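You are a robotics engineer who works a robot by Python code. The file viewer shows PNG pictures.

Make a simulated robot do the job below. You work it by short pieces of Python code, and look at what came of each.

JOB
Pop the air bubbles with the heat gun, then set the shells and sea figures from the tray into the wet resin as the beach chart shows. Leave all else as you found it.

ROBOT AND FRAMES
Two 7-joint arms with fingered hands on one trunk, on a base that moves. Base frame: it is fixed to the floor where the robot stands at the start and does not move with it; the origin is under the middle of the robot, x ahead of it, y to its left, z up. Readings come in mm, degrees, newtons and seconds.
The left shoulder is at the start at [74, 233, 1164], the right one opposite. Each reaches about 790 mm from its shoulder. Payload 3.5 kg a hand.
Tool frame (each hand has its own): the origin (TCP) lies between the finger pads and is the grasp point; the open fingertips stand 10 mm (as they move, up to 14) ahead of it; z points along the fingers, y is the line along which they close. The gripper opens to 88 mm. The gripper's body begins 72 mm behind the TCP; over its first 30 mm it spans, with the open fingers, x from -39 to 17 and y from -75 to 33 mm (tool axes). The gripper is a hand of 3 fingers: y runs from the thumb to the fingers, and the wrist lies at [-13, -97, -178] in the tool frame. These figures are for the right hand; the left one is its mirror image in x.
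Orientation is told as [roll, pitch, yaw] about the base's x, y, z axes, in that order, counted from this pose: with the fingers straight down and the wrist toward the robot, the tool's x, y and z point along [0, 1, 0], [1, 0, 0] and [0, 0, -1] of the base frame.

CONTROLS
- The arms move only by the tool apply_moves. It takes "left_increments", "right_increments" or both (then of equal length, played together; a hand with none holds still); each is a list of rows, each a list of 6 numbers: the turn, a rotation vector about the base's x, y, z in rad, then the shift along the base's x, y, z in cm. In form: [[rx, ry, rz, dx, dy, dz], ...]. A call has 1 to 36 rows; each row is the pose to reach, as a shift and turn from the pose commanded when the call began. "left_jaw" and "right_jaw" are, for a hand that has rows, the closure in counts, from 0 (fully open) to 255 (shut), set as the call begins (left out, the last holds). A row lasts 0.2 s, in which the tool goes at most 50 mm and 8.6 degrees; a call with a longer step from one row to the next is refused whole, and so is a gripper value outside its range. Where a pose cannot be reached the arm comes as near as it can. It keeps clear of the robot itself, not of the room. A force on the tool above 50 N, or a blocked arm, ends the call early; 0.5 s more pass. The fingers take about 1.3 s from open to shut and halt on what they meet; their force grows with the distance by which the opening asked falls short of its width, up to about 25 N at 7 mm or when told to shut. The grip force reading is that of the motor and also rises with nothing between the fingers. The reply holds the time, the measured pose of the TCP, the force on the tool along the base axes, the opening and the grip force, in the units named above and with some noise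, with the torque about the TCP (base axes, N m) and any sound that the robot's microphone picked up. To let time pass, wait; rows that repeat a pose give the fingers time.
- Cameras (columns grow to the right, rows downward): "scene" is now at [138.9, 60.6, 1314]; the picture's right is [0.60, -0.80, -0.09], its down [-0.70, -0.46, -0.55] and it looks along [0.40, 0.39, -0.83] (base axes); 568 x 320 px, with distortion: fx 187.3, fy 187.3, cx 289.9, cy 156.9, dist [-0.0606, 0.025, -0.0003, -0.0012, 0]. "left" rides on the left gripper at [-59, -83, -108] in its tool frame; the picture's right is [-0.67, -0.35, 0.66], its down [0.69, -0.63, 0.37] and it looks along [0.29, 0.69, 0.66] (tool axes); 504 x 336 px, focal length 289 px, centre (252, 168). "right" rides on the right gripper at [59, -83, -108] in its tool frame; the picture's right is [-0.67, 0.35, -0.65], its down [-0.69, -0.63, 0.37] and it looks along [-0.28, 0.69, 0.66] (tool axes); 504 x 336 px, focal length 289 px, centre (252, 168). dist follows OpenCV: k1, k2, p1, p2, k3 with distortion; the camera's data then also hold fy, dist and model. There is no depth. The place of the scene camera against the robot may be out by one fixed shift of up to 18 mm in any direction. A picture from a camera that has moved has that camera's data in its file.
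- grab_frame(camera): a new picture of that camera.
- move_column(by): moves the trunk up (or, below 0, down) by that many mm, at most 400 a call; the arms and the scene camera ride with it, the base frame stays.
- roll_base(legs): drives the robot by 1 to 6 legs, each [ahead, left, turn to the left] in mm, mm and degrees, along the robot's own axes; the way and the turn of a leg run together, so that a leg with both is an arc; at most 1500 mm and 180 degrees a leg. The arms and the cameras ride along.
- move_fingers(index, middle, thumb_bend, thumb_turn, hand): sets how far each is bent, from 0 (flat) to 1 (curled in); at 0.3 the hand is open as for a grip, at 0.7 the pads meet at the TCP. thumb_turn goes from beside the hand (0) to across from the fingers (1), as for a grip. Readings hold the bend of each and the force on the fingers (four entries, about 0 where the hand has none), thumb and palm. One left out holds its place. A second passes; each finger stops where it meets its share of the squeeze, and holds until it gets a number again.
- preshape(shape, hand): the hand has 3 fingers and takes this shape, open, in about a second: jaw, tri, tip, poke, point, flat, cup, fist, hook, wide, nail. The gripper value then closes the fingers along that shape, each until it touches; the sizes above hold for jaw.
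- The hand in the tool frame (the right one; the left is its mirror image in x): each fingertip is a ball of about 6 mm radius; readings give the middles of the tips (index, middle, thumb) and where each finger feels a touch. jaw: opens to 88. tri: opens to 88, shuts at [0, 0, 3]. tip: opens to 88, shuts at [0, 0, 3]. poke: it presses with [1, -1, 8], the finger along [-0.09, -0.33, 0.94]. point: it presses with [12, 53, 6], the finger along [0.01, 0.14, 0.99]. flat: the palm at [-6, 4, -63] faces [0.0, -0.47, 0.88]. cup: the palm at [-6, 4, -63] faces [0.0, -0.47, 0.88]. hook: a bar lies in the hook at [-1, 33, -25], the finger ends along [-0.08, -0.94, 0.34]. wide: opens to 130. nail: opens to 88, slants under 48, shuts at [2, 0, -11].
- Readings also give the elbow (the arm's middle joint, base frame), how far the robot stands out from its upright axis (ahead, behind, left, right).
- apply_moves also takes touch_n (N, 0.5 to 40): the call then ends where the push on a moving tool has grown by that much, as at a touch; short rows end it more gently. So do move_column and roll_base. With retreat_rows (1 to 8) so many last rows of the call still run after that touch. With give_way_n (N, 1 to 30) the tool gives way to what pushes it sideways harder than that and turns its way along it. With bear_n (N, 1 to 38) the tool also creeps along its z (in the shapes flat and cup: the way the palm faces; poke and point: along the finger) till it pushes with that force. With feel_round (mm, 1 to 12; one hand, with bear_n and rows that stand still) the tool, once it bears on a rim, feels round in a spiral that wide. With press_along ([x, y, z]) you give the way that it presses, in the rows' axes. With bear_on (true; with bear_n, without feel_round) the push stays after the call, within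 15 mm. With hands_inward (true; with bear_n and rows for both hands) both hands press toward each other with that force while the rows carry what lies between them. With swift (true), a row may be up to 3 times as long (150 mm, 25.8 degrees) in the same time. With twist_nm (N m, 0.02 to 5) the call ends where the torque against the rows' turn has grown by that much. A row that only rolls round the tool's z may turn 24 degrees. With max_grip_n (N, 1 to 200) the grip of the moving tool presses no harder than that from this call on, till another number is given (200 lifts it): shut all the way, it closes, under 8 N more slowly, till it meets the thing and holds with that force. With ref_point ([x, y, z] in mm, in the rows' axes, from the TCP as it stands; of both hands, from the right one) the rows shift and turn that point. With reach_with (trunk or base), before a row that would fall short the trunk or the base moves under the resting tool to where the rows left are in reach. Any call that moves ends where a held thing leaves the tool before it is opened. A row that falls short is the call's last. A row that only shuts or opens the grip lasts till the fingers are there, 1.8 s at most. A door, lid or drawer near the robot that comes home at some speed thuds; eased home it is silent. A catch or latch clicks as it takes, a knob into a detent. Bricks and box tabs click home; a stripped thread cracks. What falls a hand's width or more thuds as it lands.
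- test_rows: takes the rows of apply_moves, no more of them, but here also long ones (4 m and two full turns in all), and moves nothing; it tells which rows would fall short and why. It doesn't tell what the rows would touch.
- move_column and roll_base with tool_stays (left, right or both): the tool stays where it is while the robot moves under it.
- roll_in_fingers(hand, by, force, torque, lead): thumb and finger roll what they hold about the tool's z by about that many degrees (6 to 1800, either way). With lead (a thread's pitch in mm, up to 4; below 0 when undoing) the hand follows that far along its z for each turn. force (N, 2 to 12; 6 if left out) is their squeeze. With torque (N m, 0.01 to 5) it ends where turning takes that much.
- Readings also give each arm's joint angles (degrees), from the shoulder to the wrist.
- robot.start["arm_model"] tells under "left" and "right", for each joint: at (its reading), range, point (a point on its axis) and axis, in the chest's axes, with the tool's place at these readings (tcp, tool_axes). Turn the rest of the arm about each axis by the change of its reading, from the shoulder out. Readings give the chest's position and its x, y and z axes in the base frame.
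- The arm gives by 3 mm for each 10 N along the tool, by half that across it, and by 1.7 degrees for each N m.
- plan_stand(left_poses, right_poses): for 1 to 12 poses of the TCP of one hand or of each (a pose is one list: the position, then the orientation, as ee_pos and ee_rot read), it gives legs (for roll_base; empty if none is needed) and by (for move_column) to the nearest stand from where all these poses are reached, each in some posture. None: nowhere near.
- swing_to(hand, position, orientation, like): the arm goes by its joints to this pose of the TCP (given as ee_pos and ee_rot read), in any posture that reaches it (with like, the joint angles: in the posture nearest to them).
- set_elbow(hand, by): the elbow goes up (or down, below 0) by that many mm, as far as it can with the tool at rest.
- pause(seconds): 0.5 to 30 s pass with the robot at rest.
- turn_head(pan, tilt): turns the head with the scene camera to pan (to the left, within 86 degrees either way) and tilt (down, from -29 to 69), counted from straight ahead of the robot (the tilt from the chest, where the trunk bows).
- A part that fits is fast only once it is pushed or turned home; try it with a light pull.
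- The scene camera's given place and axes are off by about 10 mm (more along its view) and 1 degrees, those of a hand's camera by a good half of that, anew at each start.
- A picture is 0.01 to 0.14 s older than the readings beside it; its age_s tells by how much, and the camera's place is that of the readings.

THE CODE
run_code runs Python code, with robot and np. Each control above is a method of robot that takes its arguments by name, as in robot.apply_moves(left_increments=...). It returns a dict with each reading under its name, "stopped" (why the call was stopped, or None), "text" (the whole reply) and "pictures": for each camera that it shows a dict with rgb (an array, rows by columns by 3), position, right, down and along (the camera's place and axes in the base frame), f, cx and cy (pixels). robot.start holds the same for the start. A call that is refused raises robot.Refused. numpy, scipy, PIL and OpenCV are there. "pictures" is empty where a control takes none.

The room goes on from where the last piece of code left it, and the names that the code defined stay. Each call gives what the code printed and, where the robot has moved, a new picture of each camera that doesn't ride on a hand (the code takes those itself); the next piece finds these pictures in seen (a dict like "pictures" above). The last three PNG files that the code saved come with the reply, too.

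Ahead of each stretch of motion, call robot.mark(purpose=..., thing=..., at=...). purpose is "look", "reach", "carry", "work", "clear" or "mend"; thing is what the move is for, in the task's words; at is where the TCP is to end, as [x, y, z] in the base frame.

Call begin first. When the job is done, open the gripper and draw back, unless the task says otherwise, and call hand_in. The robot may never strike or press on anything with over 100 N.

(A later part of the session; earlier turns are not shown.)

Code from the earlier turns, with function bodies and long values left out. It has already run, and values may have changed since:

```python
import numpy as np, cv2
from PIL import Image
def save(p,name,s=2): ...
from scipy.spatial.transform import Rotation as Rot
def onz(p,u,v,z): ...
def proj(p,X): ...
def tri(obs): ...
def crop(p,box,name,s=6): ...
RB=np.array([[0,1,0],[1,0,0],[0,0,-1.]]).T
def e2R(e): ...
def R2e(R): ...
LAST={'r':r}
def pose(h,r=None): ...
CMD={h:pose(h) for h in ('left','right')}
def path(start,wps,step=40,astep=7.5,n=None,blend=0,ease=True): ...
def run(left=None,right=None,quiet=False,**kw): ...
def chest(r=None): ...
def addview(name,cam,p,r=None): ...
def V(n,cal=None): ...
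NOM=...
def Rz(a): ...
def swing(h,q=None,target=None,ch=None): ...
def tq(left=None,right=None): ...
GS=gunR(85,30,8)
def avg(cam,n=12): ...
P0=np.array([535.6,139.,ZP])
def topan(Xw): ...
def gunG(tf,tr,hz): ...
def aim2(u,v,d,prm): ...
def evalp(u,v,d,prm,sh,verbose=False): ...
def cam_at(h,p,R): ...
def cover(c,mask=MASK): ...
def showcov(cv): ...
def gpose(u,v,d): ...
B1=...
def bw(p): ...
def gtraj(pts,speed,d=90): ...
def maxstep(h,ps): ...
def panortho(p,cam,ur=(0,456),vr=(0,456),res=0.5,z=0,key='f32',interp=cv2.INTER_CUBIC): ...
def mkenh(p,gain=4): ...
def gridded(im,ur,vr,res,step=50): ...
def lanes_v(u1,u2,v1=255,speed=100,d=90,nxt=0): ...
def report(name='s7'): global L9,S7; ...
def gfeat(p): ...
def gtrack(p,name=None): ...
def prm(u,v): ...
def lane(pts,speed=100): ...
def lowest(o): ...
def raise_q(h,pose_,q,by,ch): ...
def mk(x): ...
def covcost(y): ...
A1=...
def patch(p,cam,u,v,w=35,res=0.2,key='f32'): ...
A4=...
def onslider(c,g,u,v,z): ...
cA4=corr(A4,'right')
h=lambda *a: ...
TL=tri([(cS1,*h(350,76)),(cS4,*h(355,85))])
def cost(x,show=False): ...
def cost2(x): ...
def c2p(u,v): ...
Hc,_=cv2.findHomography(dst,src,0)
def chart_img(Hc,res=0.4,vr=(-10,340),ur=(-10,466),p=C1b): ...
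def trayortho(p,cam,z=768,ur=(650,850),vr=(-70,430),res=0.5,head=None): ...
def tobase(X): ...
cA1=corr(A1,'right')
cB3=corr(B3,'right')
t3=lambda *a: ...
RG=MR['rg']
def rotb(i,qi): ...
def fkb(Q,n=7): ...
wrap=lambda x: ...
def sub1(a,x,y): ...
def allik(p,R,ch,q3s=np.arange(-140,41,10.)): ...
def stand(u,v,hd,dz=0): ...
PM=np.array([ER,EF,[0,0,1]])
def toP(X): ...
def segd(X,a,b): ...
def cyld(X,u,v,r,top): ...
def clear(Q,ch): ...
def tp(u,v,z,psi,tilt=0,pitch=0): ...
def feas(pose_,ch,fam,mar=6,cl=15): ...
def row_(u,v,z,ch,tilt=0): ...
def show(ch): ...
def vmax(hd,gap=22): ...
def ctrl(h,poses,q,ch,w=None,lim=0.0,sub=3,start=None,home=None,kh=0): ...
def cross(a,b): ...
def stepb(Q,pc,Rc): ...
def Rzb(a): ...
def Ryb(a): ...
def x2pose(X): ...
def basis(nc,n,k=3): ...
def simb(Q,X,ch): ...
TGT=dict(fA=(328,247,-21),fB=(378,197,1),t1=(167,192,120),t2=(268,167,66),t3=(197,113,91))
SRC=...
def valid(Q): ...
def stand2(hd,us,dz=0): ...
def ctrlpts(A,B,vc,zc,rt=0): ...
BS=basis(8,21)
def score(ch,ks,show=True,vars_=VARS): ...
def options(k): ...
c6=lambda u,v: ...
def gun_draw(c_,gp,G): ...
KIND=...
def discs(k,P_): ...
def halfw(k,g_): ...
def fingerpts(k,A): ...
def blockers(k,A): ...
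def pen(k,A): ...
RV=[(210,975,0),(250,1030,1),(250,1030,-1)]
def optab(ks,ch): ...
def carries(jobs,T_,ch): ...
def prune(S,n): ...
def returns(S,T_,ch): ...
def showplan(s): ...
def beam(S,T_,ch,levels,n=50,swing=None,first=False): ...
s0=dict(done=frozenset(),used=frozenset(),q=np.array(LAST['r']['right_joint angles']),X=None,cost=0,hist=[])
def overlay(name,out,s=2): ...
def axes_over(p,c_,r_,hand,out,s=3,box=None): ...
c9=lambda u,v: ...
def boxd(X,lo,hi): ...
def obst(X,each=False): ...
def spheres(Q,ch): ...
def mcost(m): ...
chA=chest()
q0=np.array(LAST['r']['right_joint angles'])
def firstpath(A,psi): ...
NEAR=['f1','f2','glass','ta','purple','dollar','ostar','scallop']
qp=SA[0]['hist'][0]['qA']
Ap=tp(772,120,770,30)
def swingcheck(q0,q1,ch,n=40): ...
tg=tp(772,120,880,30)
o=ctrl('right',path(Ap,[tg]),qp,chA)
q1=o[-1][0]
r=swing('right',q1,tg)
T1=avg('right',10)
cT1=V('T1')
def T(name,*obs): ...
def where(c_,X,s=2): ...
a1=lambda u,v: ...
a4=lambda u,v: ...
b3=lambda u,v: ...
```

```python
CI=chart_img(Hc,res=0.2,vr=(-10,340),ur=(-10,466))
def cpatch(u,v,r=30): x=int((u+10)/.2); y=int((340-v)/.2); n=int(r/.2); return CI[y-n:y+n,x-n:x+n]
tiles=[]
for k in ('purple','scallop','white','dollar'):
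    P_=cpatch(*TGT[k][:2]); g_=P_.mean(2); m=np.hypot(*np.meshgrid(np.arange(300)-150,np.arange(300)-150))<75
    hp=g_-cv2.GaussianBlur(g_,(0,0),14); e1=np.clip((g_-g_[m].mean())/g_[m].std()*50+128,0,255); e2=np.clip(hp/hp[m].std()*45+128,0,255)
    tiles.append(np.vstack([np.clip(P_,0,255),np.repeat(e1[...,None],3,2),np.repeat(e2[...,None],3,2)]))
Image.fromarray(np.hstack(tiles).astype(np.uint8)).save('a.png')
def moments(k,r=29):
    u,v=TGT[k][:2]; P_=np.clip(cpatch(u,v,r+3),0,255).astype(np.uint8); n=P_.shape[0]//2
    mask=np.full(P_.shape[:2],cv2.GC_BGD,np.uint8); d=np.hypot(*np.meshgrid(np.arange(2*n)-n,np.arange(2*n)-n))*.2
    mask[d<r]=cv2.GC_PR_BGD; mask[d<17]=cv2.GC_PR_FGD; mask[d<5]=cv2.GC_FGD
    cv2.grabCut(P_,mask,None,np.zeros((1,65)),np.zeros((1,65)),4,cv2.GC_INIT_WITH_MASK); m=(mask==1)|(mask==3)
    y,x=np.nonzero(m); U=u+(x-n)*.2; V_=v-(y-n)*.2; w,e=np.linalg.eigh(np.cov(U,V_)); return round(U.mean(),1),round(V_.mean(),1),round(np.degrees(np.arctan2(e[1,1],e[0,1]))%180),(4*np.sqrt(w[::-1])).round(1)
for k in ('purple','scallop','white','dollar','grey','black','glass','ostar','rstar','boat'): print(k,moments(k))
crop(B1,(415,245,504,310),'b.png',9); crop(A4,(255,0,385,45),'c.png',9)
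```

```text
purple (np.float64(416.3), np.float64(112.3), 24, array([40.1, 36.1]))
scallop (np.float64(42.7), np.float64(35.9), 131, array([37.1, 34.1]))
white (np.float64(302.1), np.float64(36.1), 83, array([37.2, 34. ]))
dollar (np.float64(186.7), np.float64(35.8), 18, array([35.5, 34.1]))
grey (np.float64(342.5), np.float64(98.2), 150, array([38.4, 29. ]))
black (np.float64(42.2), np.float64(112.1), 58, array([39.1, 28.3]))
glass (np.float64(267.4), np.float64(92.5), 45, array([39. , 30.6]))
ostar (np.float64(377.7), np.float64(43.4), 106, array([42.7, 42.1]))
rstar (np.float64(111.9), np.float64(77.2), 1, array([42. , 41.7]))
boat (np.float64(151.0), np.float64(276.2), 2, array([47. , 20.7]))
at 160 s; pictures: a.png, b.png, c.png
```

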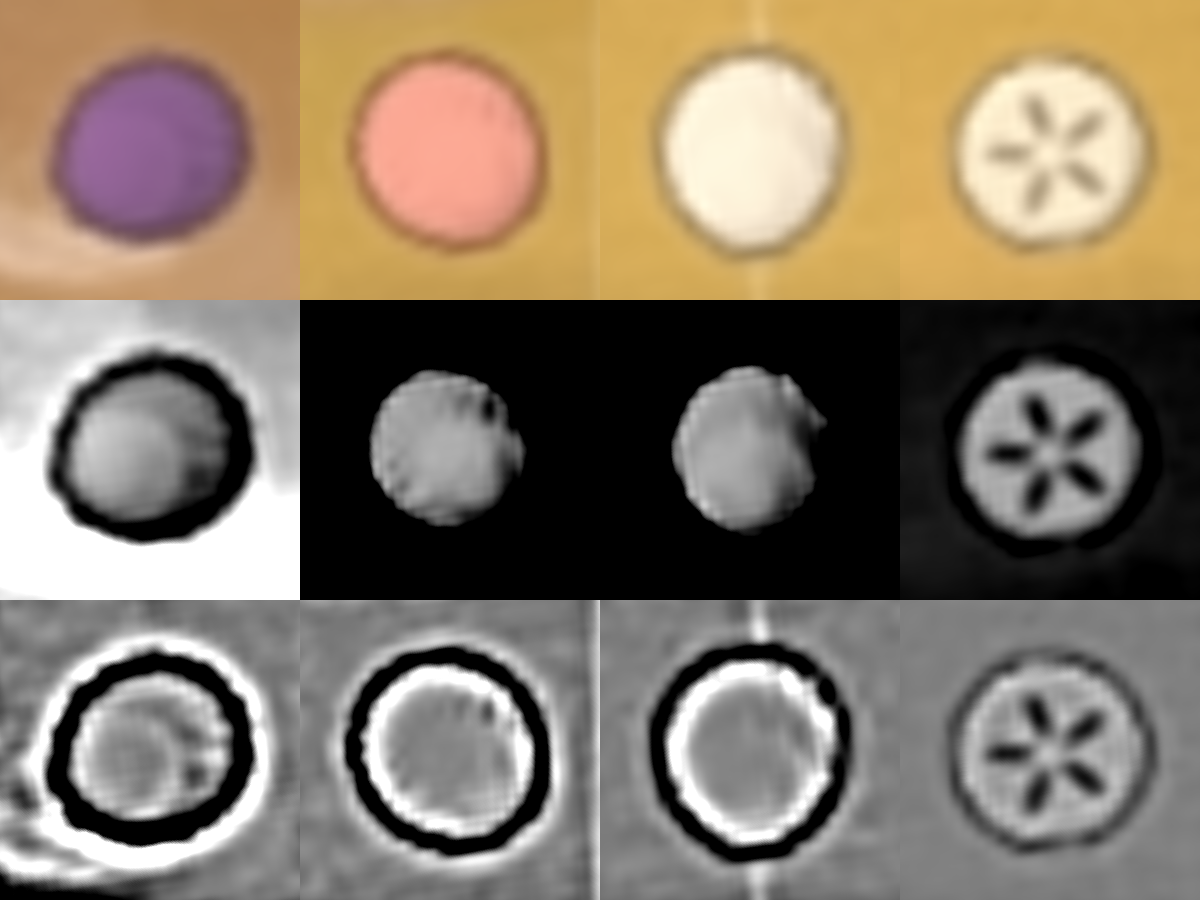

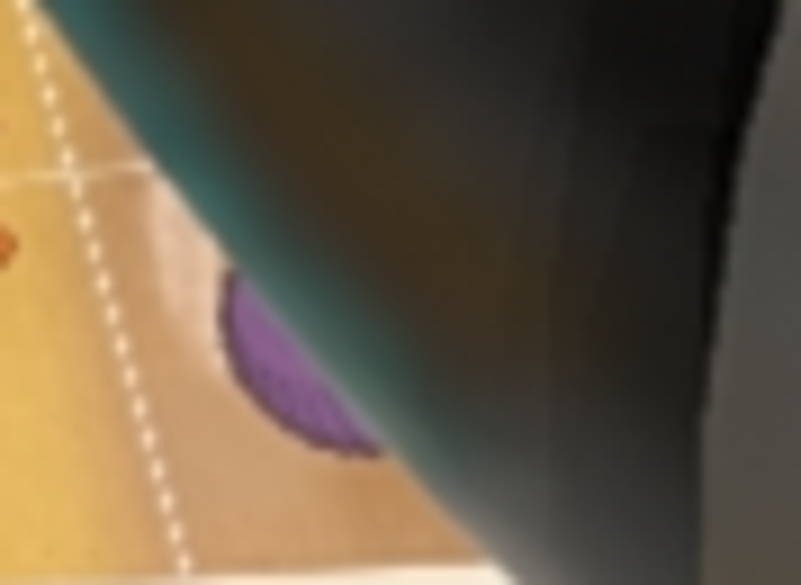

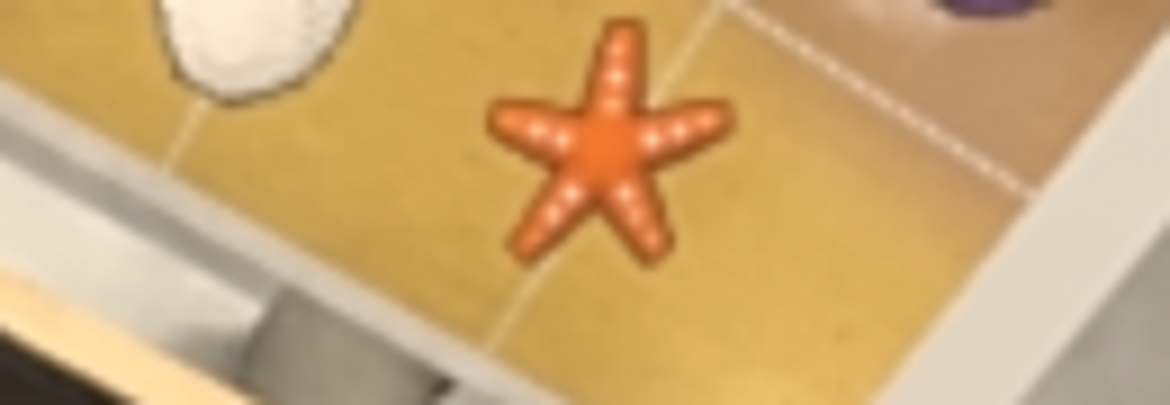

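```python
SRC.update(purple=(773.7,122.3,83),ta=(719.3,123.5,85),dollar=(724.4,192,37),ostar=(776.5,197.4,27),scallop=(783,253.8,268),tb=(730,261,274),boat=(768,49.5,255.4),white=(797,466,62))
TGT.update(purple=(416.3,112.3,204),scallop=(42.7,35.9,311),white=(302.1,36.1,263),dollar=(186.9,35.8,36),grey=(342.5,98.2,150),black=(42.2,112.1,58),glass=(267.4,92.5,45),ostar=(378.2,43.4,46),rstar=(111.6,77.3,3.5),boat=(153.6,276.2,1.5),
  pfish=(72.4,206.8,197),fA=(328,246.8,-20.6),fB=(378,197.2,1),t1=(167.2,192.4,120),t2=(267.6,167.2,66),t3=(197.2,113.2,91))
def options(k):
    u,v,h_=SRC[k]; out=[]
    tg={'f':['fA','fB'],'t':['t1','t2','t3']}.get(k[0],[k]) if len(k)==2 else [k]
    if k in('f1','f2','pfish','ta','tb','tc'): gs=[0,180]; sym=360
    elif k=='boat': gs=[0,180,90]; sym=360
    elif k in('grey','black'): gs=[0,180]; sym=180
    elif k=='glass': gs=[0,90,180,270]; sym=180
    elif k in('ostar','rstar'): gs=[36*i for i in range(10)]; sym=72
    elif k=='dollar': gs=range(0,360,24); sym=72
    else: gs=[-45,-60,-90,-120,-135,45,60,90,120,135]; sym=SHELLSYM
    gs=GS.get(k,gs); tl=TL.get(k,[0])
    for t in tg:
        for g_ in gs:
            a=wrap(h_+g_); d0=wrap(TGT[t][2]-h_)
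            for d in sorted({d0+sym*i for i in range(-6,7) if abs(d0+sym*i)<=(215 if sym>=360 else 140 if sym==180 else 80)}):
                for ti in tl: out.append((t,(u,v,770,a,ti),(TGT[t][0],TGT[t][1],878,a+d,ti)))
    return out
SHELLSYM=360; GS={}; TL={}
def halfw(k,g_):
    kd=KIND[k]; cr=abs(np.cos(np.radians(g_)))>0.7
    return dict(fish=10,tur=11.5 if cr else 21,star=11,peb=12.5 if cr else 18,glass=12 if cr else 17,boat=9.5 if cr else 23,shell=np.hypot(17.3*np.cos(np.radians(g_)),20.5*np.sin(np.radians(g_)))-2,disc=19)[kd]
TA=optab(NEAR,chA)
for a in TA:
    if a[0]=='glass': TA[a]['bl']=frozenset(['f1','f2'])
qn=np.array(LAST['r']['right_joint angles']); jobs=[]
for key,e in TA.items():
    if key[0]=='purple' and abs(key[1][3]-30)<80:
        o=ctrl('right',path(tp(772,120,880,30),[tp(*key[1][:2],800,key[1][3]),tp(*key[1])]),qn,chA); print(key,o[-1][0].round(),e['to']); jobs.append((s0,key,o[-1][0],abs(key[1][3]-30)/8,'now'))
S_=prune(carries(jobs,TA,chA),60); print(len(S_))
SA=beam(S_,TA,chA,7,n=60)
for s in SA[:2]: showplan(s)
```

```text
('purple', (773.7, 122.3, 770, 38, 0)) [ 35.  77. -49.  75. 132. -44. -46.] [('purple', (416.3, 112.3, 878, 159, 0))]
('purple', (773.7, 122.3, 770, 23, 0)) [ 37.  82. -56.  83. 115. -29. -22.] [('purple', (416.3, 112.3, 878, 144, 0))]
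('purple', (773.7, 122.3, 770, -7, 0)) [ 37.  83. -58.  94.  57. -35.  63.] [('purple', (416.3, 112.3, 878, 114, 0))]
('purple', (773.7, 122.3, 770, -37, 0)) [ 39.  79. -57.  98.  53. -65. 107.] [('purple', (416.3, 112.3, 878, 84, 0))]
0
0 0 0 None
at 160 s; pictures: none, as the robot has not moved
```

```python
for s,key,q,c,how in jobs:
    for t,B in TA[key]['to']:
        for vr in RV+[(300,1000,1),(300,1000,0)]:
            Qe,m=simb(q[None],BS@ctrlpts(np.array([key[1]],float),np.array([B],float),*vr),chA); print(key[1][3],B[3],vr,Qe[0].round(),{k:round(float(v[0])) for k,v in m.items()})
```

```text
38 159 (210, 975, 0) [  75.   33.  -57.   65.  155. -133.  -61.] {'mar': 0, 'cl': 16, 'err': 2, 'jm': 12, 'rows': 17, 'q6': 47, 'selfc': 249, 'ez': 1061}
38 159 (250, 1030, 1) [  75.   32.  -57.   65.  155. -134.  -60.] {'mar': 2, 'cl': 15, 'err': 3, 'jm': 8, 'rows': 21, 'q6': 46, 'selfc': 249, 'ez': 1060}
38 159 (250, 1030, -1) [  67.   24.  -36.   65.  192. -196.   -3.] {'mar': -64, 'cl': -25, 'err': 66, 'jm': 37, 'rows': 23, 'q6': 49, 'selfc': 212, 'ez': 1014}
38 159 (300, 1000, 1) [  75.   32.  -55.   65.  154. -135.  -59.] {'mar': 2, 'cl': 13, 'err': 3, 'jm': 11, 'rows': 20, 'q6': 46, 'selfc': 248, 'ez': 1057}
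38 159 (300, 1000, 0) [  70.   28.  -45.   65.  155. -147.  -49.] {'mar': -3, 'cl': -5, 'err': 56, 'jm': 31, 'rows': 20, 'q6': 47, 'selfc': 241, 'ez': 1034}
23 144 (210, 975, 0) [  73.   37.  -57.   71.  149. -119.  -57.] {'mar': 7, 'cl': 19, 'err': 2, 'jm': 12, 'rows': 17, 'q6': 32, 'selfc': 261, 'ez': 1060}
23 144 (250, 1030, 1) [  73.   37.  -56.   71.  148. -120.  -56.] {'mar': 10, 'cl': 17, 'err': 3, 'jm': 9, 'rows': 21, 'q6': 32, 'selfc': 260, 'ez': 1058}
23 144 (250, 1030, -1) [  61.   22.  -25.   70.  151. -160.  -25.] {'mar': -16, 'cl': -41, 'err': 28, 'jm': 21, 'rows': 21, 'q6': 34, 'selfc': 220, 'ez': 987}
23 144 (300, 1000, 1) [  73.   37.  -56.   71.  148. -120.  -56.] {'mar': 10, 'cl': 16, 'err': 3, 'jm': 9, 'rows': 20, 'q6': 32, 'selfc': 260, 'ez': 1057}
23 144 (300, 1000, 0) [ 103.  -13.  -58.  -48.  152. -142. -104.] {'mar': -59, 'cl': 54, 'err': 16, 'jm': 17, 'rows': 18, 'q6': 33, 'selfc': 90, 'ez': 1126}
-7 114 (210, 975, 0) [ 68.  46. -56.  84. 135. -91. -43.] {'mar': 23, 'cl': 24, 'err': 3, 'jm': 15, 'rows': 17, 'q6': 36, 'selfc': 282, 'ez': 1059}
-7 114 (250, 1030, 1) [ 65.  44. -51.  84. 133. -96. -40.] {'mar': 27, 'cl': 14, 'err': 4, 'jm': 9, 'rows': 21, 'q6': 37, 'selfc': 279, 'ez': 1044}
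-7 114 (250, 1030, -1) [ 68.  46. -55.  84. 135. -93. -42.] {'mar': 8, 'cl': 21, 'err': 12, 'jm': 20, 'rows': 20, 'q6': 35, 'selfc': 281, 'ez': 1055}
-7 114 (300, 1000, 1) [ 66.  44. -51.  84. 133. -96. -40.] {'mar': 27, 'cl': 15, 'err': 4, 'jm': 9, 'rows': 20, 'q6': 37, 'selfc': 279, 'ez': 1044}
-7 114 (300, 1000, 0) [ 67.  45. -53.  84. 134. -94. -41.] {'mar': 23, 'cl': 18, 'err': 6, 'jm': 13, 'rows': 18, 'q6': 36, 'selfc': 280, 'ez': 1050}
-37 84 (210, 975, 0) [ 61.  52. -51.  99. 112. -73. -14.] {'mar': 45, 'cl': 18, 'err': 2, 'jm': 11, 'rows': 17, 'q6': 66, 'selfc': 278, 'ez': 1046}
-37 84 (250, 1030, 1) [ 57.  49. -45.  99. 111. -80. -12.] {'mar': 45, 'cl': 9, 'err': 4, 'jm': 9, 'rows': 21, 'q6': 68, 'selfc': 276, 'ez': 1024}
-37 84 (250, 1030, -1) [ 61.  52. -51.  99. 112. -73. -14.] {'mar': 30, 'cl': 17, 'err': 6, 'jm': 14, 'rows': 20, 'q6': 58, 'selfc': 281, 'ez': 1046}
-37 84 (300, 1000, 1) [ 58.  50. -46.  99. 111. -78. -13.] {'mar': 47, 'cl': 11, 'err': 3, 'jm': 8, 'rows': 20, 'q6': 68, 'selfc': 278, 'ez': 1029}
-37 84 (300, 1000, 0) [ 59.  50. -48.  99. 112. -77. -13.] {'mar': 46, 'cl': 13, 'err': 3, 'jm': 13, 'rows': 18, 'q6': 67, 'selfc': 281, 'ez': 1034}
at 160 s; pictures: none, as the robot has not moved
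```

```python
jobs=[]
for by in (30,50,70,90):
    qe=raise_q('right',tp(772,120,880,30),qn,by,chA)
    for key,e in TA.items():
        if key[0]=='purple' and abs(key[1][3]-30)<80:
            o=ctrl('right',path(tp(772,120,880,30),[tp(*key[1][:2],800,key[1][3]),tp(*key[1])]),qe,chA); jobs.append((s0,key,o[-1][0],abs(key[1][3]-30)/8,'elbow %d'%by))
S_=prune(carries(jobs,TA,chA),60); print(len(S_))
for s in S_: showplan(s)
SA=beam(S_,TA,chA,7,n=60)
for s in SA[:2]: showplan(s)
```

```text
5
cost 30
   purple purple psi -7 114 tilt 0 elbow 30 | cv 0 c 26 cl 43 mar 15 [ 58  86 -87  95  48 -26  77] [ 81  51 -77  85 144 -76 -54]
cost 33
   purple purple psi 23 144 tilt 0 elbow 30 | cv 1 c 32 cl 50 mar 3 [ 55  85 -83  83 133 -19 -37] [  82   41  -74   71  155 -106  -68]
cost 34
   purple purple psi -37 84 tilt 0 elbow 30 | cv 0 c 26 cl 41 mar 40 [ 61  82 -88  98  51 -56 117] [ 75  59 -73  99 119 -56 -22]
cost 34
   purple purple psi -37 84 tilt 0 elbow 70 | cv 0 c 26 cl 41 mar 32 [  80   80 -113   98   48  -50  126] [ 88  60 -91  99 128 -44 -31]
cost 37
   purple purple psi -7 114 tilt 0 elbow 50 | cv 0 c 32 cl 43 mar 7 [  70   86 -103   94   40  -23   87] [ 90  52 -91  85 152 -69 -62]
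0 69 20 51
1 306 54 72
2 712 60 98
3 630 60 123
4 506 45 151
5 265 20 180
6 68 5 220
cost 220
   purple purple psi -37 84 tilt 0 elbow 30 | cv 0 c 26 cl 41 mar 40 [ 61  82 -88  98  51 -56 117] [ 75  59 -73  99 119 -56 -22]
   f2 fB psi 42 1 tilt 0 {'rv': 0, 'dpsi': np.float64(-42.0), 'c': 14, 'cl': 55, 'mar': 21} | cv 2 c 17 cl 54 mar 26 [ 39  93 -71 100 139 -22 -58] [ 90  43 -87  96  71 -77 107]
   ta t2 psi 85 66 tilt 0 {'rv': 2, 'dpsi': np.float64(84.0), 'c': 18, 'cl': 96, 'mar': 12} | cv 0 c 18 cl 54 mar 9 [ 51  66 -59  58 150 -82 -76] [ 88  34 -81  81  99 -48  12]
   f1 fA psi 85 -21 tilt 0 {'rv': 0, 'dpsi': np.float64(19.0), 'c': 21, 'cl': 55, 'mar': 7} | cv 0 c 22 cl 54 mar 9 [ 35  90 -62  95 151 -57 -86] [ 97  23 -92  68  83 -86 122]
   glass glass psi 3 45 tilt 0 {'rv': 0, 'dpsi': np.float64(23.599999999999994), 'c': 22, 'cl': 65, 'mar': 31} | cv 0 c 27 cl 54 mar 32 [ 50 102 -93 113   1 -18 108] [ 96  38 -94 106  67 -54  77]
   ostar ostar psi 27 46 tilt 0 {'rv': 0, 'dpsi': np.float64(-18.0), 'c': 16, 'cl': 79, 'mar': 20} | cv 0 c 15 cl 54 mar 20 [ 59  71 -78  58 144 -36 -45] [ 91  60 -96 128  58 -52  77]
   dollar dollar psi 13 84 tilt 0 {'rv': 0, 'dpsi': np.float64(-33.0), 'c': 13, 'cl': 64, 'mar': 20} | cv 0 c 18 cl 54 mar 37 [  75   74 -104   78  100  -13   12] [101  26 -96  96  96 -35  18]
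   scallop scallop psi -2 41 tilt 0 {'rv': 0, 'dpsi': np.float64(-86.0), 'c': 18, 'cl': 79, 'mar': 42} | cv 0 c 22 cl 54 mar 17 [ 72  63 -99  52 119 -22   5] [ 115   -6 -101   69   83  -52   90]
cost 222
   purple purple psi -37 84 tilt 0 elbow 30 | cv 0 c 26 cl 41 mar 40 [ 61  82 -88  98  51 -56 117] [ 75  59 -73  99 119 -56 -22]
   f2 fB psi 42 1 tilt 0 {'rv': 0, 'dpsi': np.float64(-42.0), 'c': 14, 'cl': 55, 'mar': 21} | cv 2 c 17 cl 54 mar 26 [ 39  93 -71 100 139 -22 -58] [ 90  43 -87  96  71 -77 107]
   ta t2 psi 85 66 tilt 0 {'rv': 2, 'dpsi': np.float64(84.0), 'c': 18, 'cl': 96, 'mar': 12} | cv 0 c 18 cl 54 mar 9 [ 51  66 -59  58 150 -82 -76] [ 88  34 -81  81  99 -48  12]
   f1 fA psi 85 -21 tilt 0 {'rv': 0, 'dpsi': np.float64(19.0), 'c': 21, 'cl': 55, 'mar': 7} | cv 0 c 22 cl 54 mar 9 [ 35  90 -62  95 151 -57 -86] [ 97  23 -92  68  83 -86 122]
   glass glass psi 3 45 tilt 0 {'rv': 0, 'dpsi': np.float64(23.599999999999994), 'c': 22, 'cl': 65, 'mar': 31} | cv 0 c 27 cl 54 mar 32 [ 50 102 -93 113   1 -18 108] [ 96  38 -94 106  67 -54  77]
   ostar ostar psi 27 46 tilt 0 {'rv': 0, 'dpsi': np.float64(-18.0), 'c': 16, 'cl': 79, 'mar': 20} | cv 0 c 15 cl 54 mar 20 [ 59  71 -78  58 144 -36 -45] [ 91  60 -96 128  58 -52  77]
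   dollar dollar psi 37 36 tilt 0 {'rv': 0, 'dpsi': np.float64(-9.0), 'c': 13, 'cl': 68, 'mar': 18} | cv 0 c 18 cl 54 mar 20 [ 63  71 -84  65 146 -36 -50] [ 112   19 -105  105   66  -60  112]
   scallop scallop psi -2 41 tilt 0 {'rv': 0, 'dpsi': np.float64(-38.0), 'c': 18, 'cl': 80, 'mar': 33} | cv 2 c 23 cl 54 mar 16 [  74   63 -103   52  122  -21    3] [ 121   -7 -108   69   88  -45   91]
at 160 s; pictures: none, as the robot has not moved
```

```python
def cur():
    p,R=pose('right'); x=toP(p); M=Rz(-10.7)@R@RB.T; return np.r_[x,np.degrees(np.arctan2(M[1,0],M[0,0]))]
def qnow(): return np.array(LAST['r']['right_joint angles'])
def check(ps,q=None,ch=None,show=True):
    ch=ch or chest(); o=ctrl('right',ps,qnow() if q is None else q,ch,sub=2); Q=np.array([x[0] for x in o]); S,rad=spheres(Q,ch)
    dd=obst(S,True); cl={k:round((v-rad)[:,:(-2 if k=='panel' else None)].min()) for k,v in dd.items()}; cl={k:v for k,v in cl.items() if v<70}
    mar=np.minimum(Q-RG[:,0],RG[:,1]-Q); dq=np.abs(np.diff(np.r_[[qnow() if q is None else q],Q],axis=0)).max()
    if show: print('n',len(ps),'err',round(max(x[1] for x in o),1),'cl',cl,'mar',round(mar.min()),'q%d'%(mar.min(0).argmin()+1),'dq',round(dq),'end',Q[-1].round())
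    return Q
def rb(r):
    print('t',r['t'],r['stopped'],'at',cur().round(1),'rot',r['right_ee_rot'],'F',r['right_wrist_force'],'w',r['right_width'],'g',r['right_grasp_force'],'ff',r['right_finger forces'],'\n  tips',r['right_fingertips'][0],r['right_fingertips'][2],'q',np.round(r['right_joint angles']))
    for l in r['text'].split('\n'):
        if l.startswith(('heard','right_touch')) or 'short' in l or 'left the' in l: print('  >>',l)
r=robot.set_elbow(hand='right',by=35); LAST['r']=r; rb(r)
ps=path(CMD['right'],[tp(773.7,122.3,815,-38),tp(773.7,122.3,800,-38)],step=30,blend=5); check(ps); print(tq(right=ps))
r=run(right=ps,right_jaw=85,quiet=True); rb(r)
T2=avg('right',10); addview('T2','right',T2); save(T2,'T2.png',3)
```

```text
t 161.0 None at [772.4 120.2 880.5  29.9] rot [0.0, -0.1, 40.6] F [0.4, -0.7, 0.1] w 82.2 g 0.1 ff [0.0, 0.0, 0.0, 0.0, 0.0, 0.1] 
  tips [-0.7, 48.5, 1.4] [0.2, -49.8, 0.1] q [ 63.  97. -79.  92. 137. -36. -33.]
n 11 err 0.1 cl {'bottle': 55} mar 32 q5 dq 24 end [ 64.  85. -87. 102.  56. -60. 116.]
every row is in reach
t 163.7 None at [772.2 121.5 799.8 -37.9] rot [0.1, 0.1, -27.2] F [-0.1, 0.3, 0.8] w 60.5 g 0.2 ff [0.0, 0.1, 0.0, 0.0, 0.0, 0.0] 
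  tips [0.2, 35.8, 2.6] [0.1, -35.5, 2.9] q [ 64.  86. -87. 102.  55. -59. 116.]
at 164 s; pictures: scene, T2.png
```

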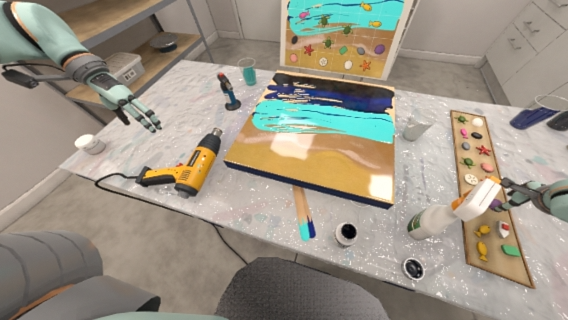

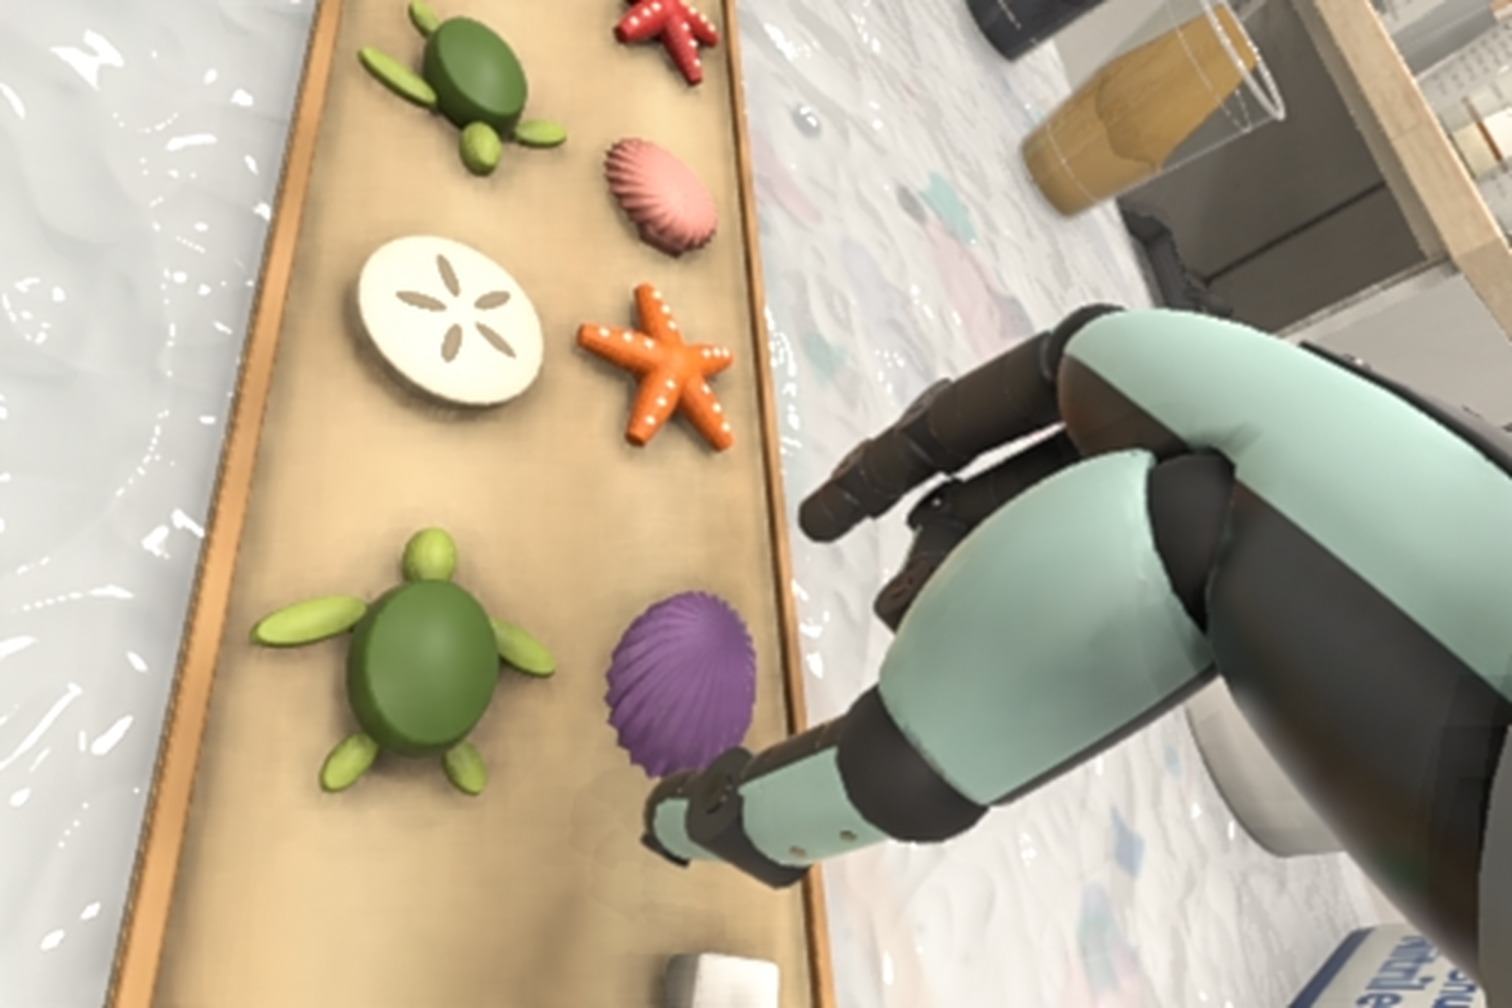

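```python
cT2=V('T2')
T('dollar centre',(cT1,*t3(642,521)),(cT2,*t3(461,307)))
T('star tip L',(cT1,*t3(686,602)),(cT2,*t3(582,334)))
T('star tip near',(cT1,*t3(645,660)),(cT2,*t3(635,442)))
T('star tip nearR',(cT1,*t3(691,734)),(cT2,*t3(725,447)))
T('ta flipper L tip',(cT1,*t3(419,483)),(cT2,*t3(251,637)))
T('ta flipper R tip',(cT1,*t3(470,649)),(cT2,*t3(555,670)))
T('ta head',(cT1,*t3(502,551)),(cT2,*t3(430,555)))
T('ta rear L',(cT1,*t3(368,545)),(cT2,*t3(347,762)))
T('tb head',(cT1,*t3(741,513)),(cT2,*t3(480,147)))
T('stern L top',(cT1,*t3(320,803)),(cT2,*t3(697,953)))
T('purple apex',(cT1,125+690/12,215+420/12),(cT2,*t3(712,645)))
def seg(p,uv,rad,s=4,thr=None):
    x0,y0=int(uv[0]-rad),int(uv[1]-rad); im=cv2.getRectSubPix(p['rgb'],(2*rad+1,2*rad+1),(x0+rad,y0+rad)); im=cv2.resize(im,None,fx=s,fy=s,interpolation=cv2.INTER_CUBIC).astype(float); return im,x0,y0
def contour(p,uv,rad,fn,s=4):
    im,x0,y0=seg(p,uv,rad,s); m=fn(im).astype(np.uint8); n,lab=cv2.connectedComponents(m); k=lab[m.shape[0]//2,m.shape[1]//2]
    cs,_=cv2.findContours((lab==k).astype(np.uint8),cv2.RETR_EXTERNAL,cv2.CHAIN_APPROX_NONE); c_=max(cs,key=len)[:,0].astype(float); return (c_+.5)/s-.5+[x0,y0]
fp=lambda im:im[...,2]>im[...,1]+0
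def onzs(c_,uv,z): return np.array([toP(onz(c_,u,v,z))[:2] for u,v in uv])
im=np.full((600,600,3),255,np.uint8)
for p_,c_,uv,col in ((T1,cT1,t3(504,757),(255,0,0)),(T2,cT2,t3(682,685),(0,0,255)),(A4,cA4,a4(441,805),(0,150,0)),(A1,cA1,a1(738,292),(200,150,0))):
    cn=contour(p_,uv,40,fp); X=onzs(c_,cn[::3],765); print(toP(c_['position']).round(),X.min(0).round(1),X.max(0).round(1))
    cv2.polylines(im,[np.c_[(X[:,0]-745)*10,(152-X[:,1])*10].astype(np.int32)],True,col,1)
Image.fromarray(im).save('a.png'); crop(T2,(195,38,250,92),'b.png',14); crop(T2,(192,188,262,268),'c.png',12)
```

```text
dollar centre [724.7 190.5 774.7] [0.1, 0.1]
star tip L [754.1 197.3 770.3] [0.6, 0.6]
star tip near [766.  173.4 769.7] [0.4, 0.4]
star tip nearR [792.7 178.6 769.3] [0.8, 0.8]
ta flipper L tip [695.5 126.  768.9] [0.6, 0.6]
ta flipper R tip [744.2 122.1 769.3] [0.1, 0.1]
ta head [720.9 141.1 770.7] [0.4, 0.4]
ta rear L [709.4 107.2 768.4] [0.0, 0.0]
tb head [731.3 239.1 770. ] [0.7, 0.7]
stern L top [765.2  72.9 775.7] [0.4, 0.4]
purple apex [777.1 127.9 775.1] [1.2, 1.2]
[765.   8. 989.] [756.2 102.5] [791.5 144.8]
[667.  86. 909.] [757.2 103. ] [796.5 141.7]
[ 196.  109. 1173.] [757.3  60.2] [802.2 141.8]
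[ 359.  145. 1171.] [757.6 103.6] [789.5 130.3]
at 164 s; pictures: a.png, b.png, c.png
```

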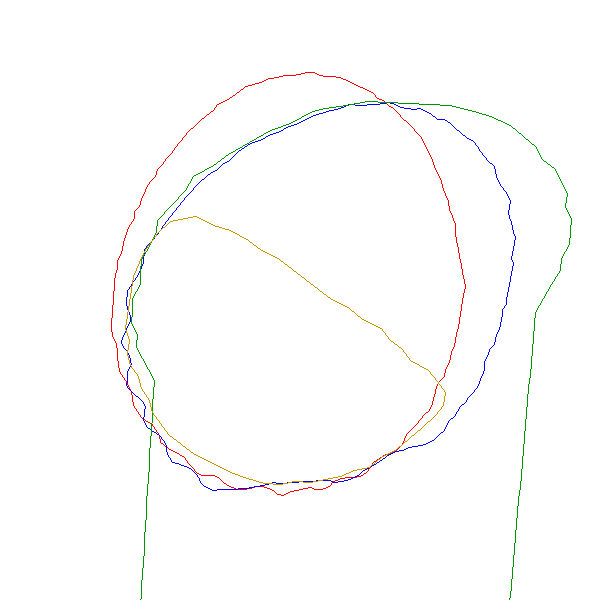

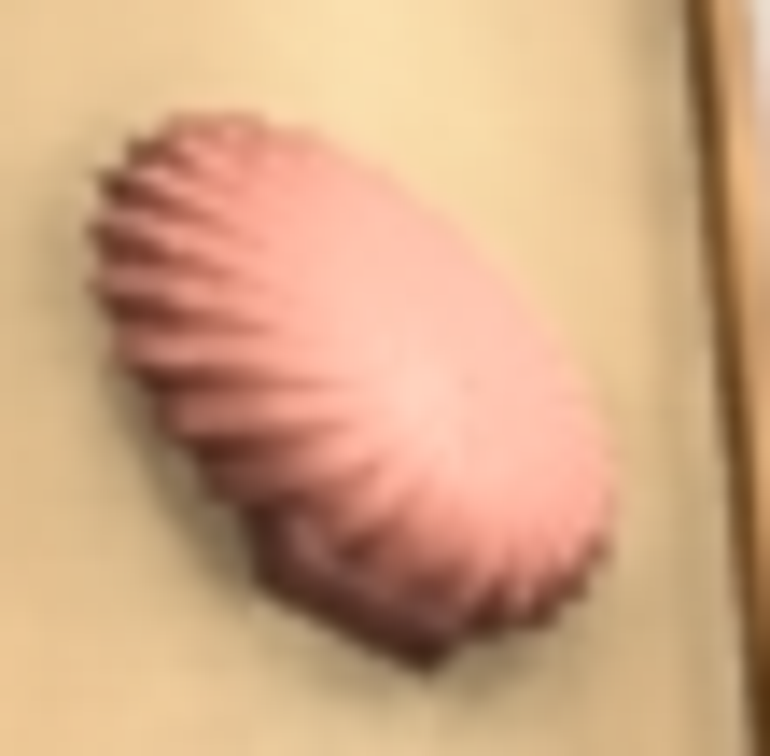

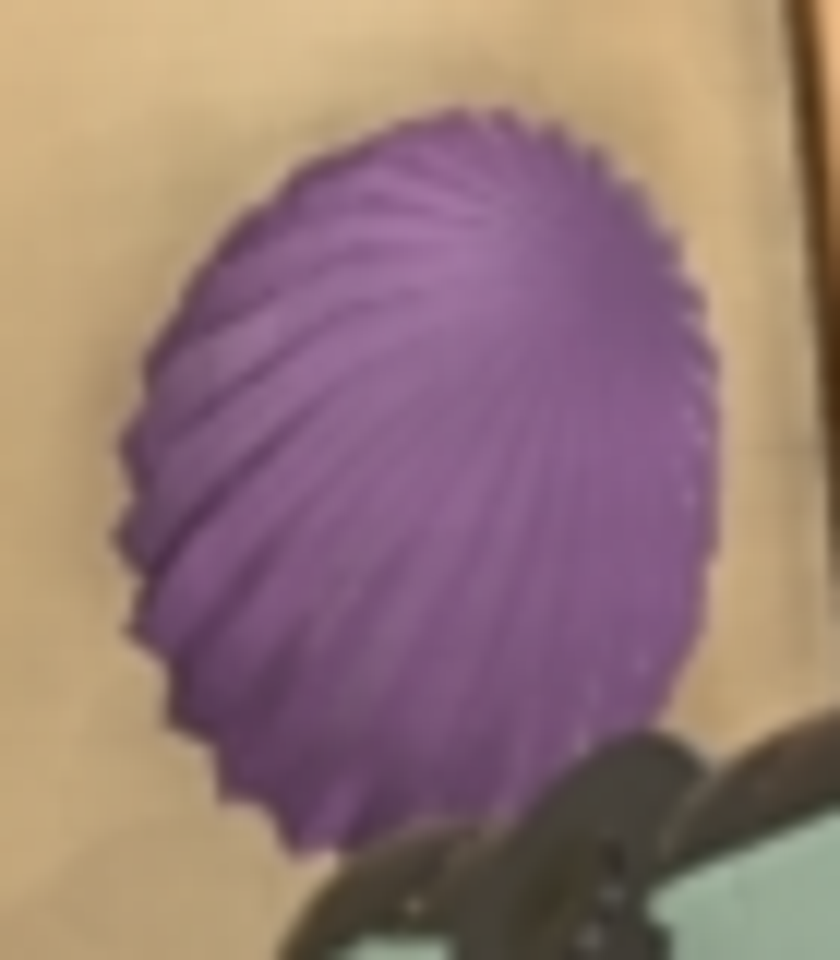

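```python
def meas(n=10,cam='right',name=None):
    rs=[robot.grab_frame(camera=cam) for i in range(n)]; ps=[r_['pictures'][cam] for r_ in rs]
    p=dict(ps[-1]); p['f32']=np.mean([q['rgb'].astype(np.float32) for q in ps],0); p['rgb']=np.clip(p['f32']+.5,0,255).astype(np.uint8)
    for k in ('position','right','down','along'): p[k]=np.mean([q[k] for q in ps],0)
    r_=dict(LAST['r'])
    if 'right_ee_pos' in rs[0]:
        for k in ('right_ee_pos','right_fingertips','right_width','right_wrist_force','right_joint angles','right_finger forces','chest position'): r_[k]=np.mean([x[k] for x in rs],0).round(2).tolist()
        r_['right_ee_rot']=R2e(Rot.from_matrix([e2R(x['right_ee_rot']) for x in rs]).mean().as_matrix()).round(2).tolist(); p['sd']=np.std([x['right_ee_pos'] for x in rs],0).round(2)
        LAST['r']=r_
    p['r']=r_
    if name: addview(name,cam,p,r_)
    return p
p_=meas(); print(p_.get('sd'),cur().round(1),toP(CMD['right'][0]), list(robot.grab_frame(camera='right').keys())[:12])
```

```text
None [772.2 121.5 799.8 -37.9] [773.7 122.3 800. ] ['stopped', 'text', 'taken', 'pictures']
at 164 s; pictures: none, as the robot has not moved
```

```python
NR=np.array([NOM['right'][k] for k in ('right','down','along')]).T
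def tcp_of(p):
    A=np.array([p['right'],p['down'],p['along']]).T; R=Rot.from_matrix(A@NR.T).as_matrix(); return np.array(p['position'])-R@NOM['right']['position'],R
def meas(n=10,name=None):
    ps=[robot.grab_frame(camera='right')['pictures']['right'] for i in range(n)]
    p=dict(ps[-1]); p['f32']=np.mean([q['rgb'].astype(np.float32) for q in ps],0); p['rgb']=np.clip(p['f32']+.5,0,255).astype(np.uint8)
    for k in ('position','right','down','along'): p[k]=np.mean([q[k] for q in ps],0)
    p['tcp']=tcp_of(p); p['sd']=np.std([tcp_of(q)[0] for q in ps],0).round(2); p['r']=LAST['r']
    if name: addview(name,'right',p)
    return p
p_=meas(20); print(p_['sd'],toP(p_['tcp'][0]).round(2),R2e(p_['tcp'][1]).round(2),cur().round(1),toP(CMD['right'][0]),NOM['right'])
print(toP(tcp_of(T1)[0]).round(2),R2e(tcp_of(T1)[1]).round(2)); print(robot.grab_frame(camera='right')['text'])
```

```text
[0. 0. 0.] [772.12 121.65 798.84] [  0.1    0.11 -27.32] [772.2 121.5 799.8 -37.9] [773.7 122.3 800. ] {'position': array([  58.5,  -83. , -107.5]), 'right': array([-0.67 ,  0.349, -0.655]), 'down': array([-0.686, -0.628,  0.367]), 'along': array([-0.283,  0.695,  0.661])}
[771.3  119.58 879.79] [-1.500e-01 -2.000e-02  4.061e+01]
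taken
at 164 s; pictures: none, as the robot has not moved
```

```python
def rebase(p=None):
    p=p or meas(1); CMD['right']=(0.6*p['tcp'][0]+0.4*pose('right')[0],CMD['right'][1])
rebase(p_)
ps=path(CMD['right'],[tp(774,121.5,788,-38),tp(774,121.5,769,-38)],step=5,ease=False)
r=run(right=ps,touch_n=1.5,quiet=True); rb(r)
T3=meas(8,'T3'); print(toP(T3['tcp'][0]).round(1)); save(T3,'T3.png',3)
```

```text
resync right
t 165.7 stopped in row 7 (right hand): the force on the tool changed by as much as was asked; the commanded pose now lies on the row's line, as far along as the tool got at [776.1 121.9 775.6 -37.8] rot [0.1, 0.0, -27.1] F [0.4, 0.2, 1.7] w 60.3 g 0.1 ff [0.9, 0.0, 0.0, 0.1, 0.1, 0.1] 
  tips [0.2, 35.8, 2.6] [0.1, -35.5, 2.9] q [ 61.  83. -87.  99.  52. -57. 117.]
  >> right_touch: [[3.2, 38.7, 9.3], -, -]
[775.6 122.2 774.3]
at 166 s; pictures: scene, T3.png
```

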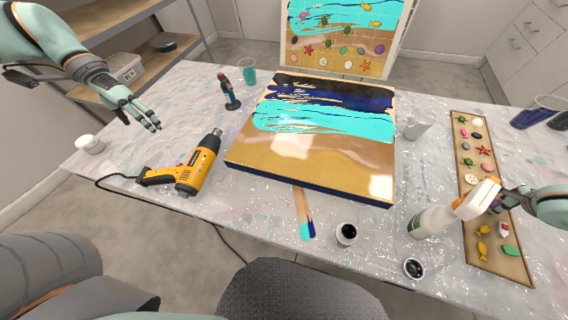

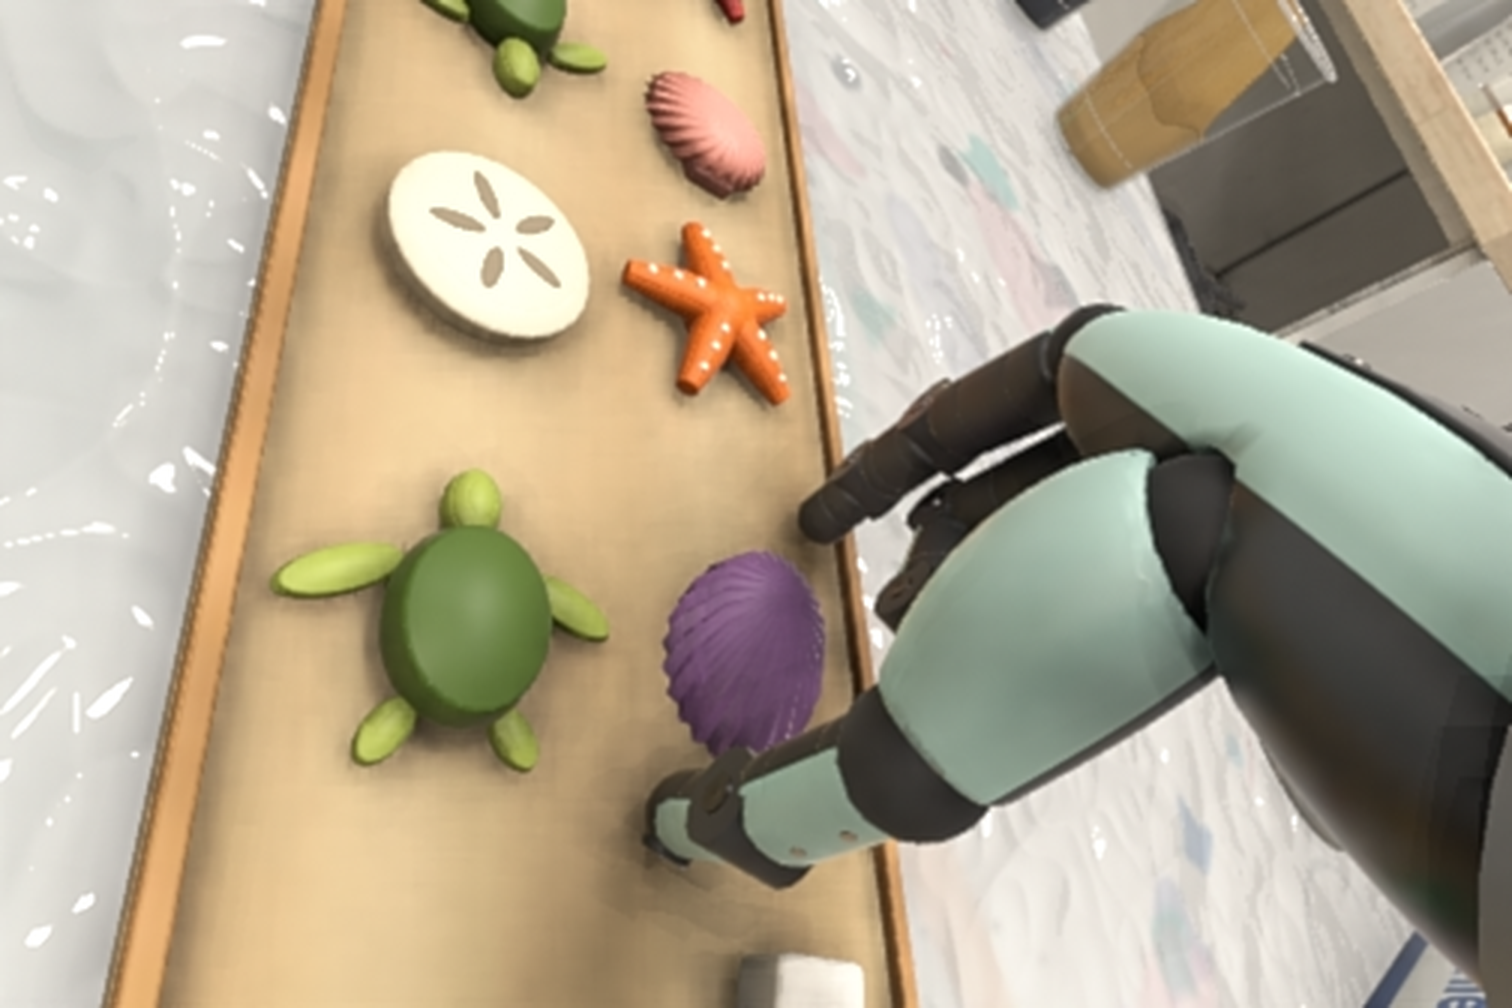

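```python
ZT=765.7
G_=tp(774,121.5,775.6,-38)
CMD['right']=(tp(775.8,122.1,775.0,0)[0],G_[1])
r=run(right=[G_]*2,right_jaw=255,max_grip_n=4,quiet=True); rb(r)
T4=meas(4); print(toP(T4['tcp'][0]).round(1)); crop(T4,(190,140,330,300),'a.png',6)
```

```text
t 166.6 None at [773.  120.9 776.6 -37.8] rot [0.1, 0.0, -27.1] F [-0.1, -0.2, 0.6] w 43.8 g 0.1 ff [0.0, 0.0, 0.1, 0.0, 0.1, 0.0] 
  tips [-0.7, 26.4, 3.8] [0.0, -30.0, 3.1] q [ 61.  83. -87. 100.  52. -58. 117.]
[771.9 121.4 775.2]
at 167 s; pictures: scene, a.png
```

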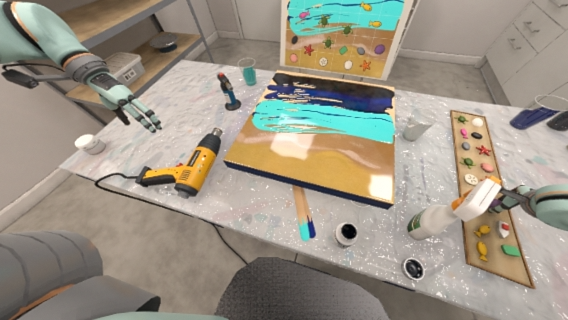

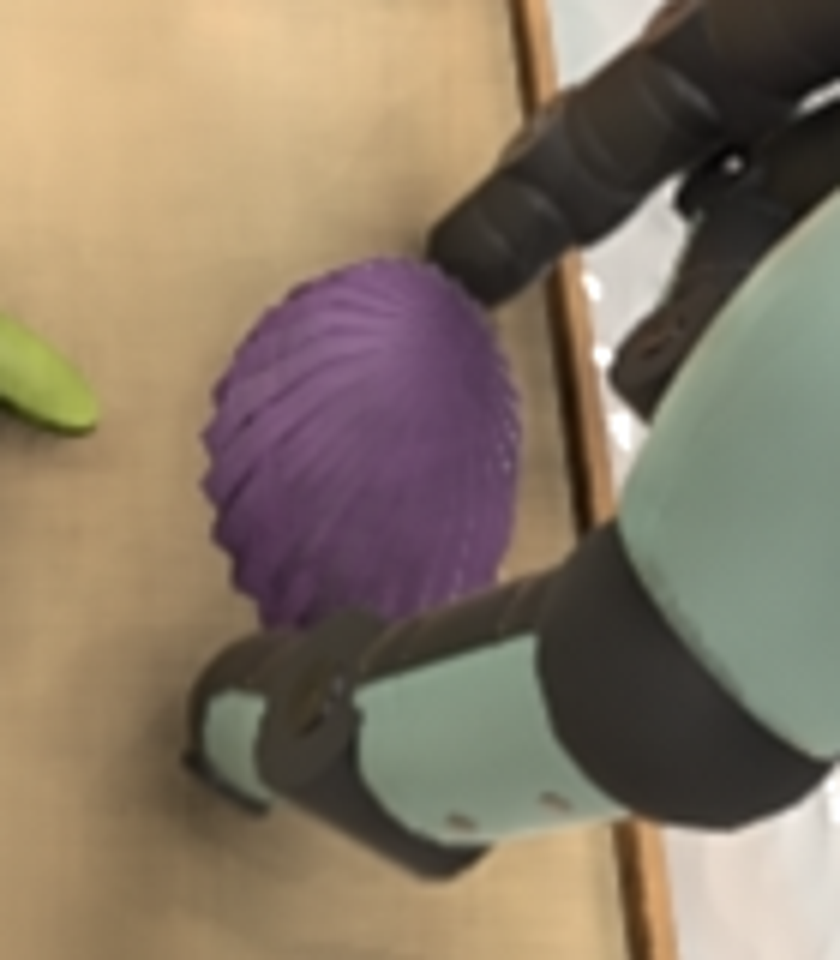

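```python
r=robot.pause(seconds=0.5); LAST['r']=r; rb(r)
T4=meas(4); print(toP(T4['tcp'][0]).round(1)); crop(T4,(190,140,330,300),'a.png',6)
```

```text
t 167.5 None at [772.9 121.  777.1 -37.8] rot [0.1, 0.1, -27.1] F [0.4, -0.2, 2.2] w 27.3 g 3.8 ff [2.9, 0.0, 0.1, 0.0, 3.1, 0.1] 
  tips [-0.7, 16.6, 3.1] [0.3, -21.8, 2.8] q [ 61.  83. -87. 100.  52. -58. 117.]
  >> right_touch: [[0.2, 11.7, 3.3], -, [-0.1, -20.8, 6.4]]
[772.7 121.9 776.4]
at 167 s; pictures: scene, a.png
```

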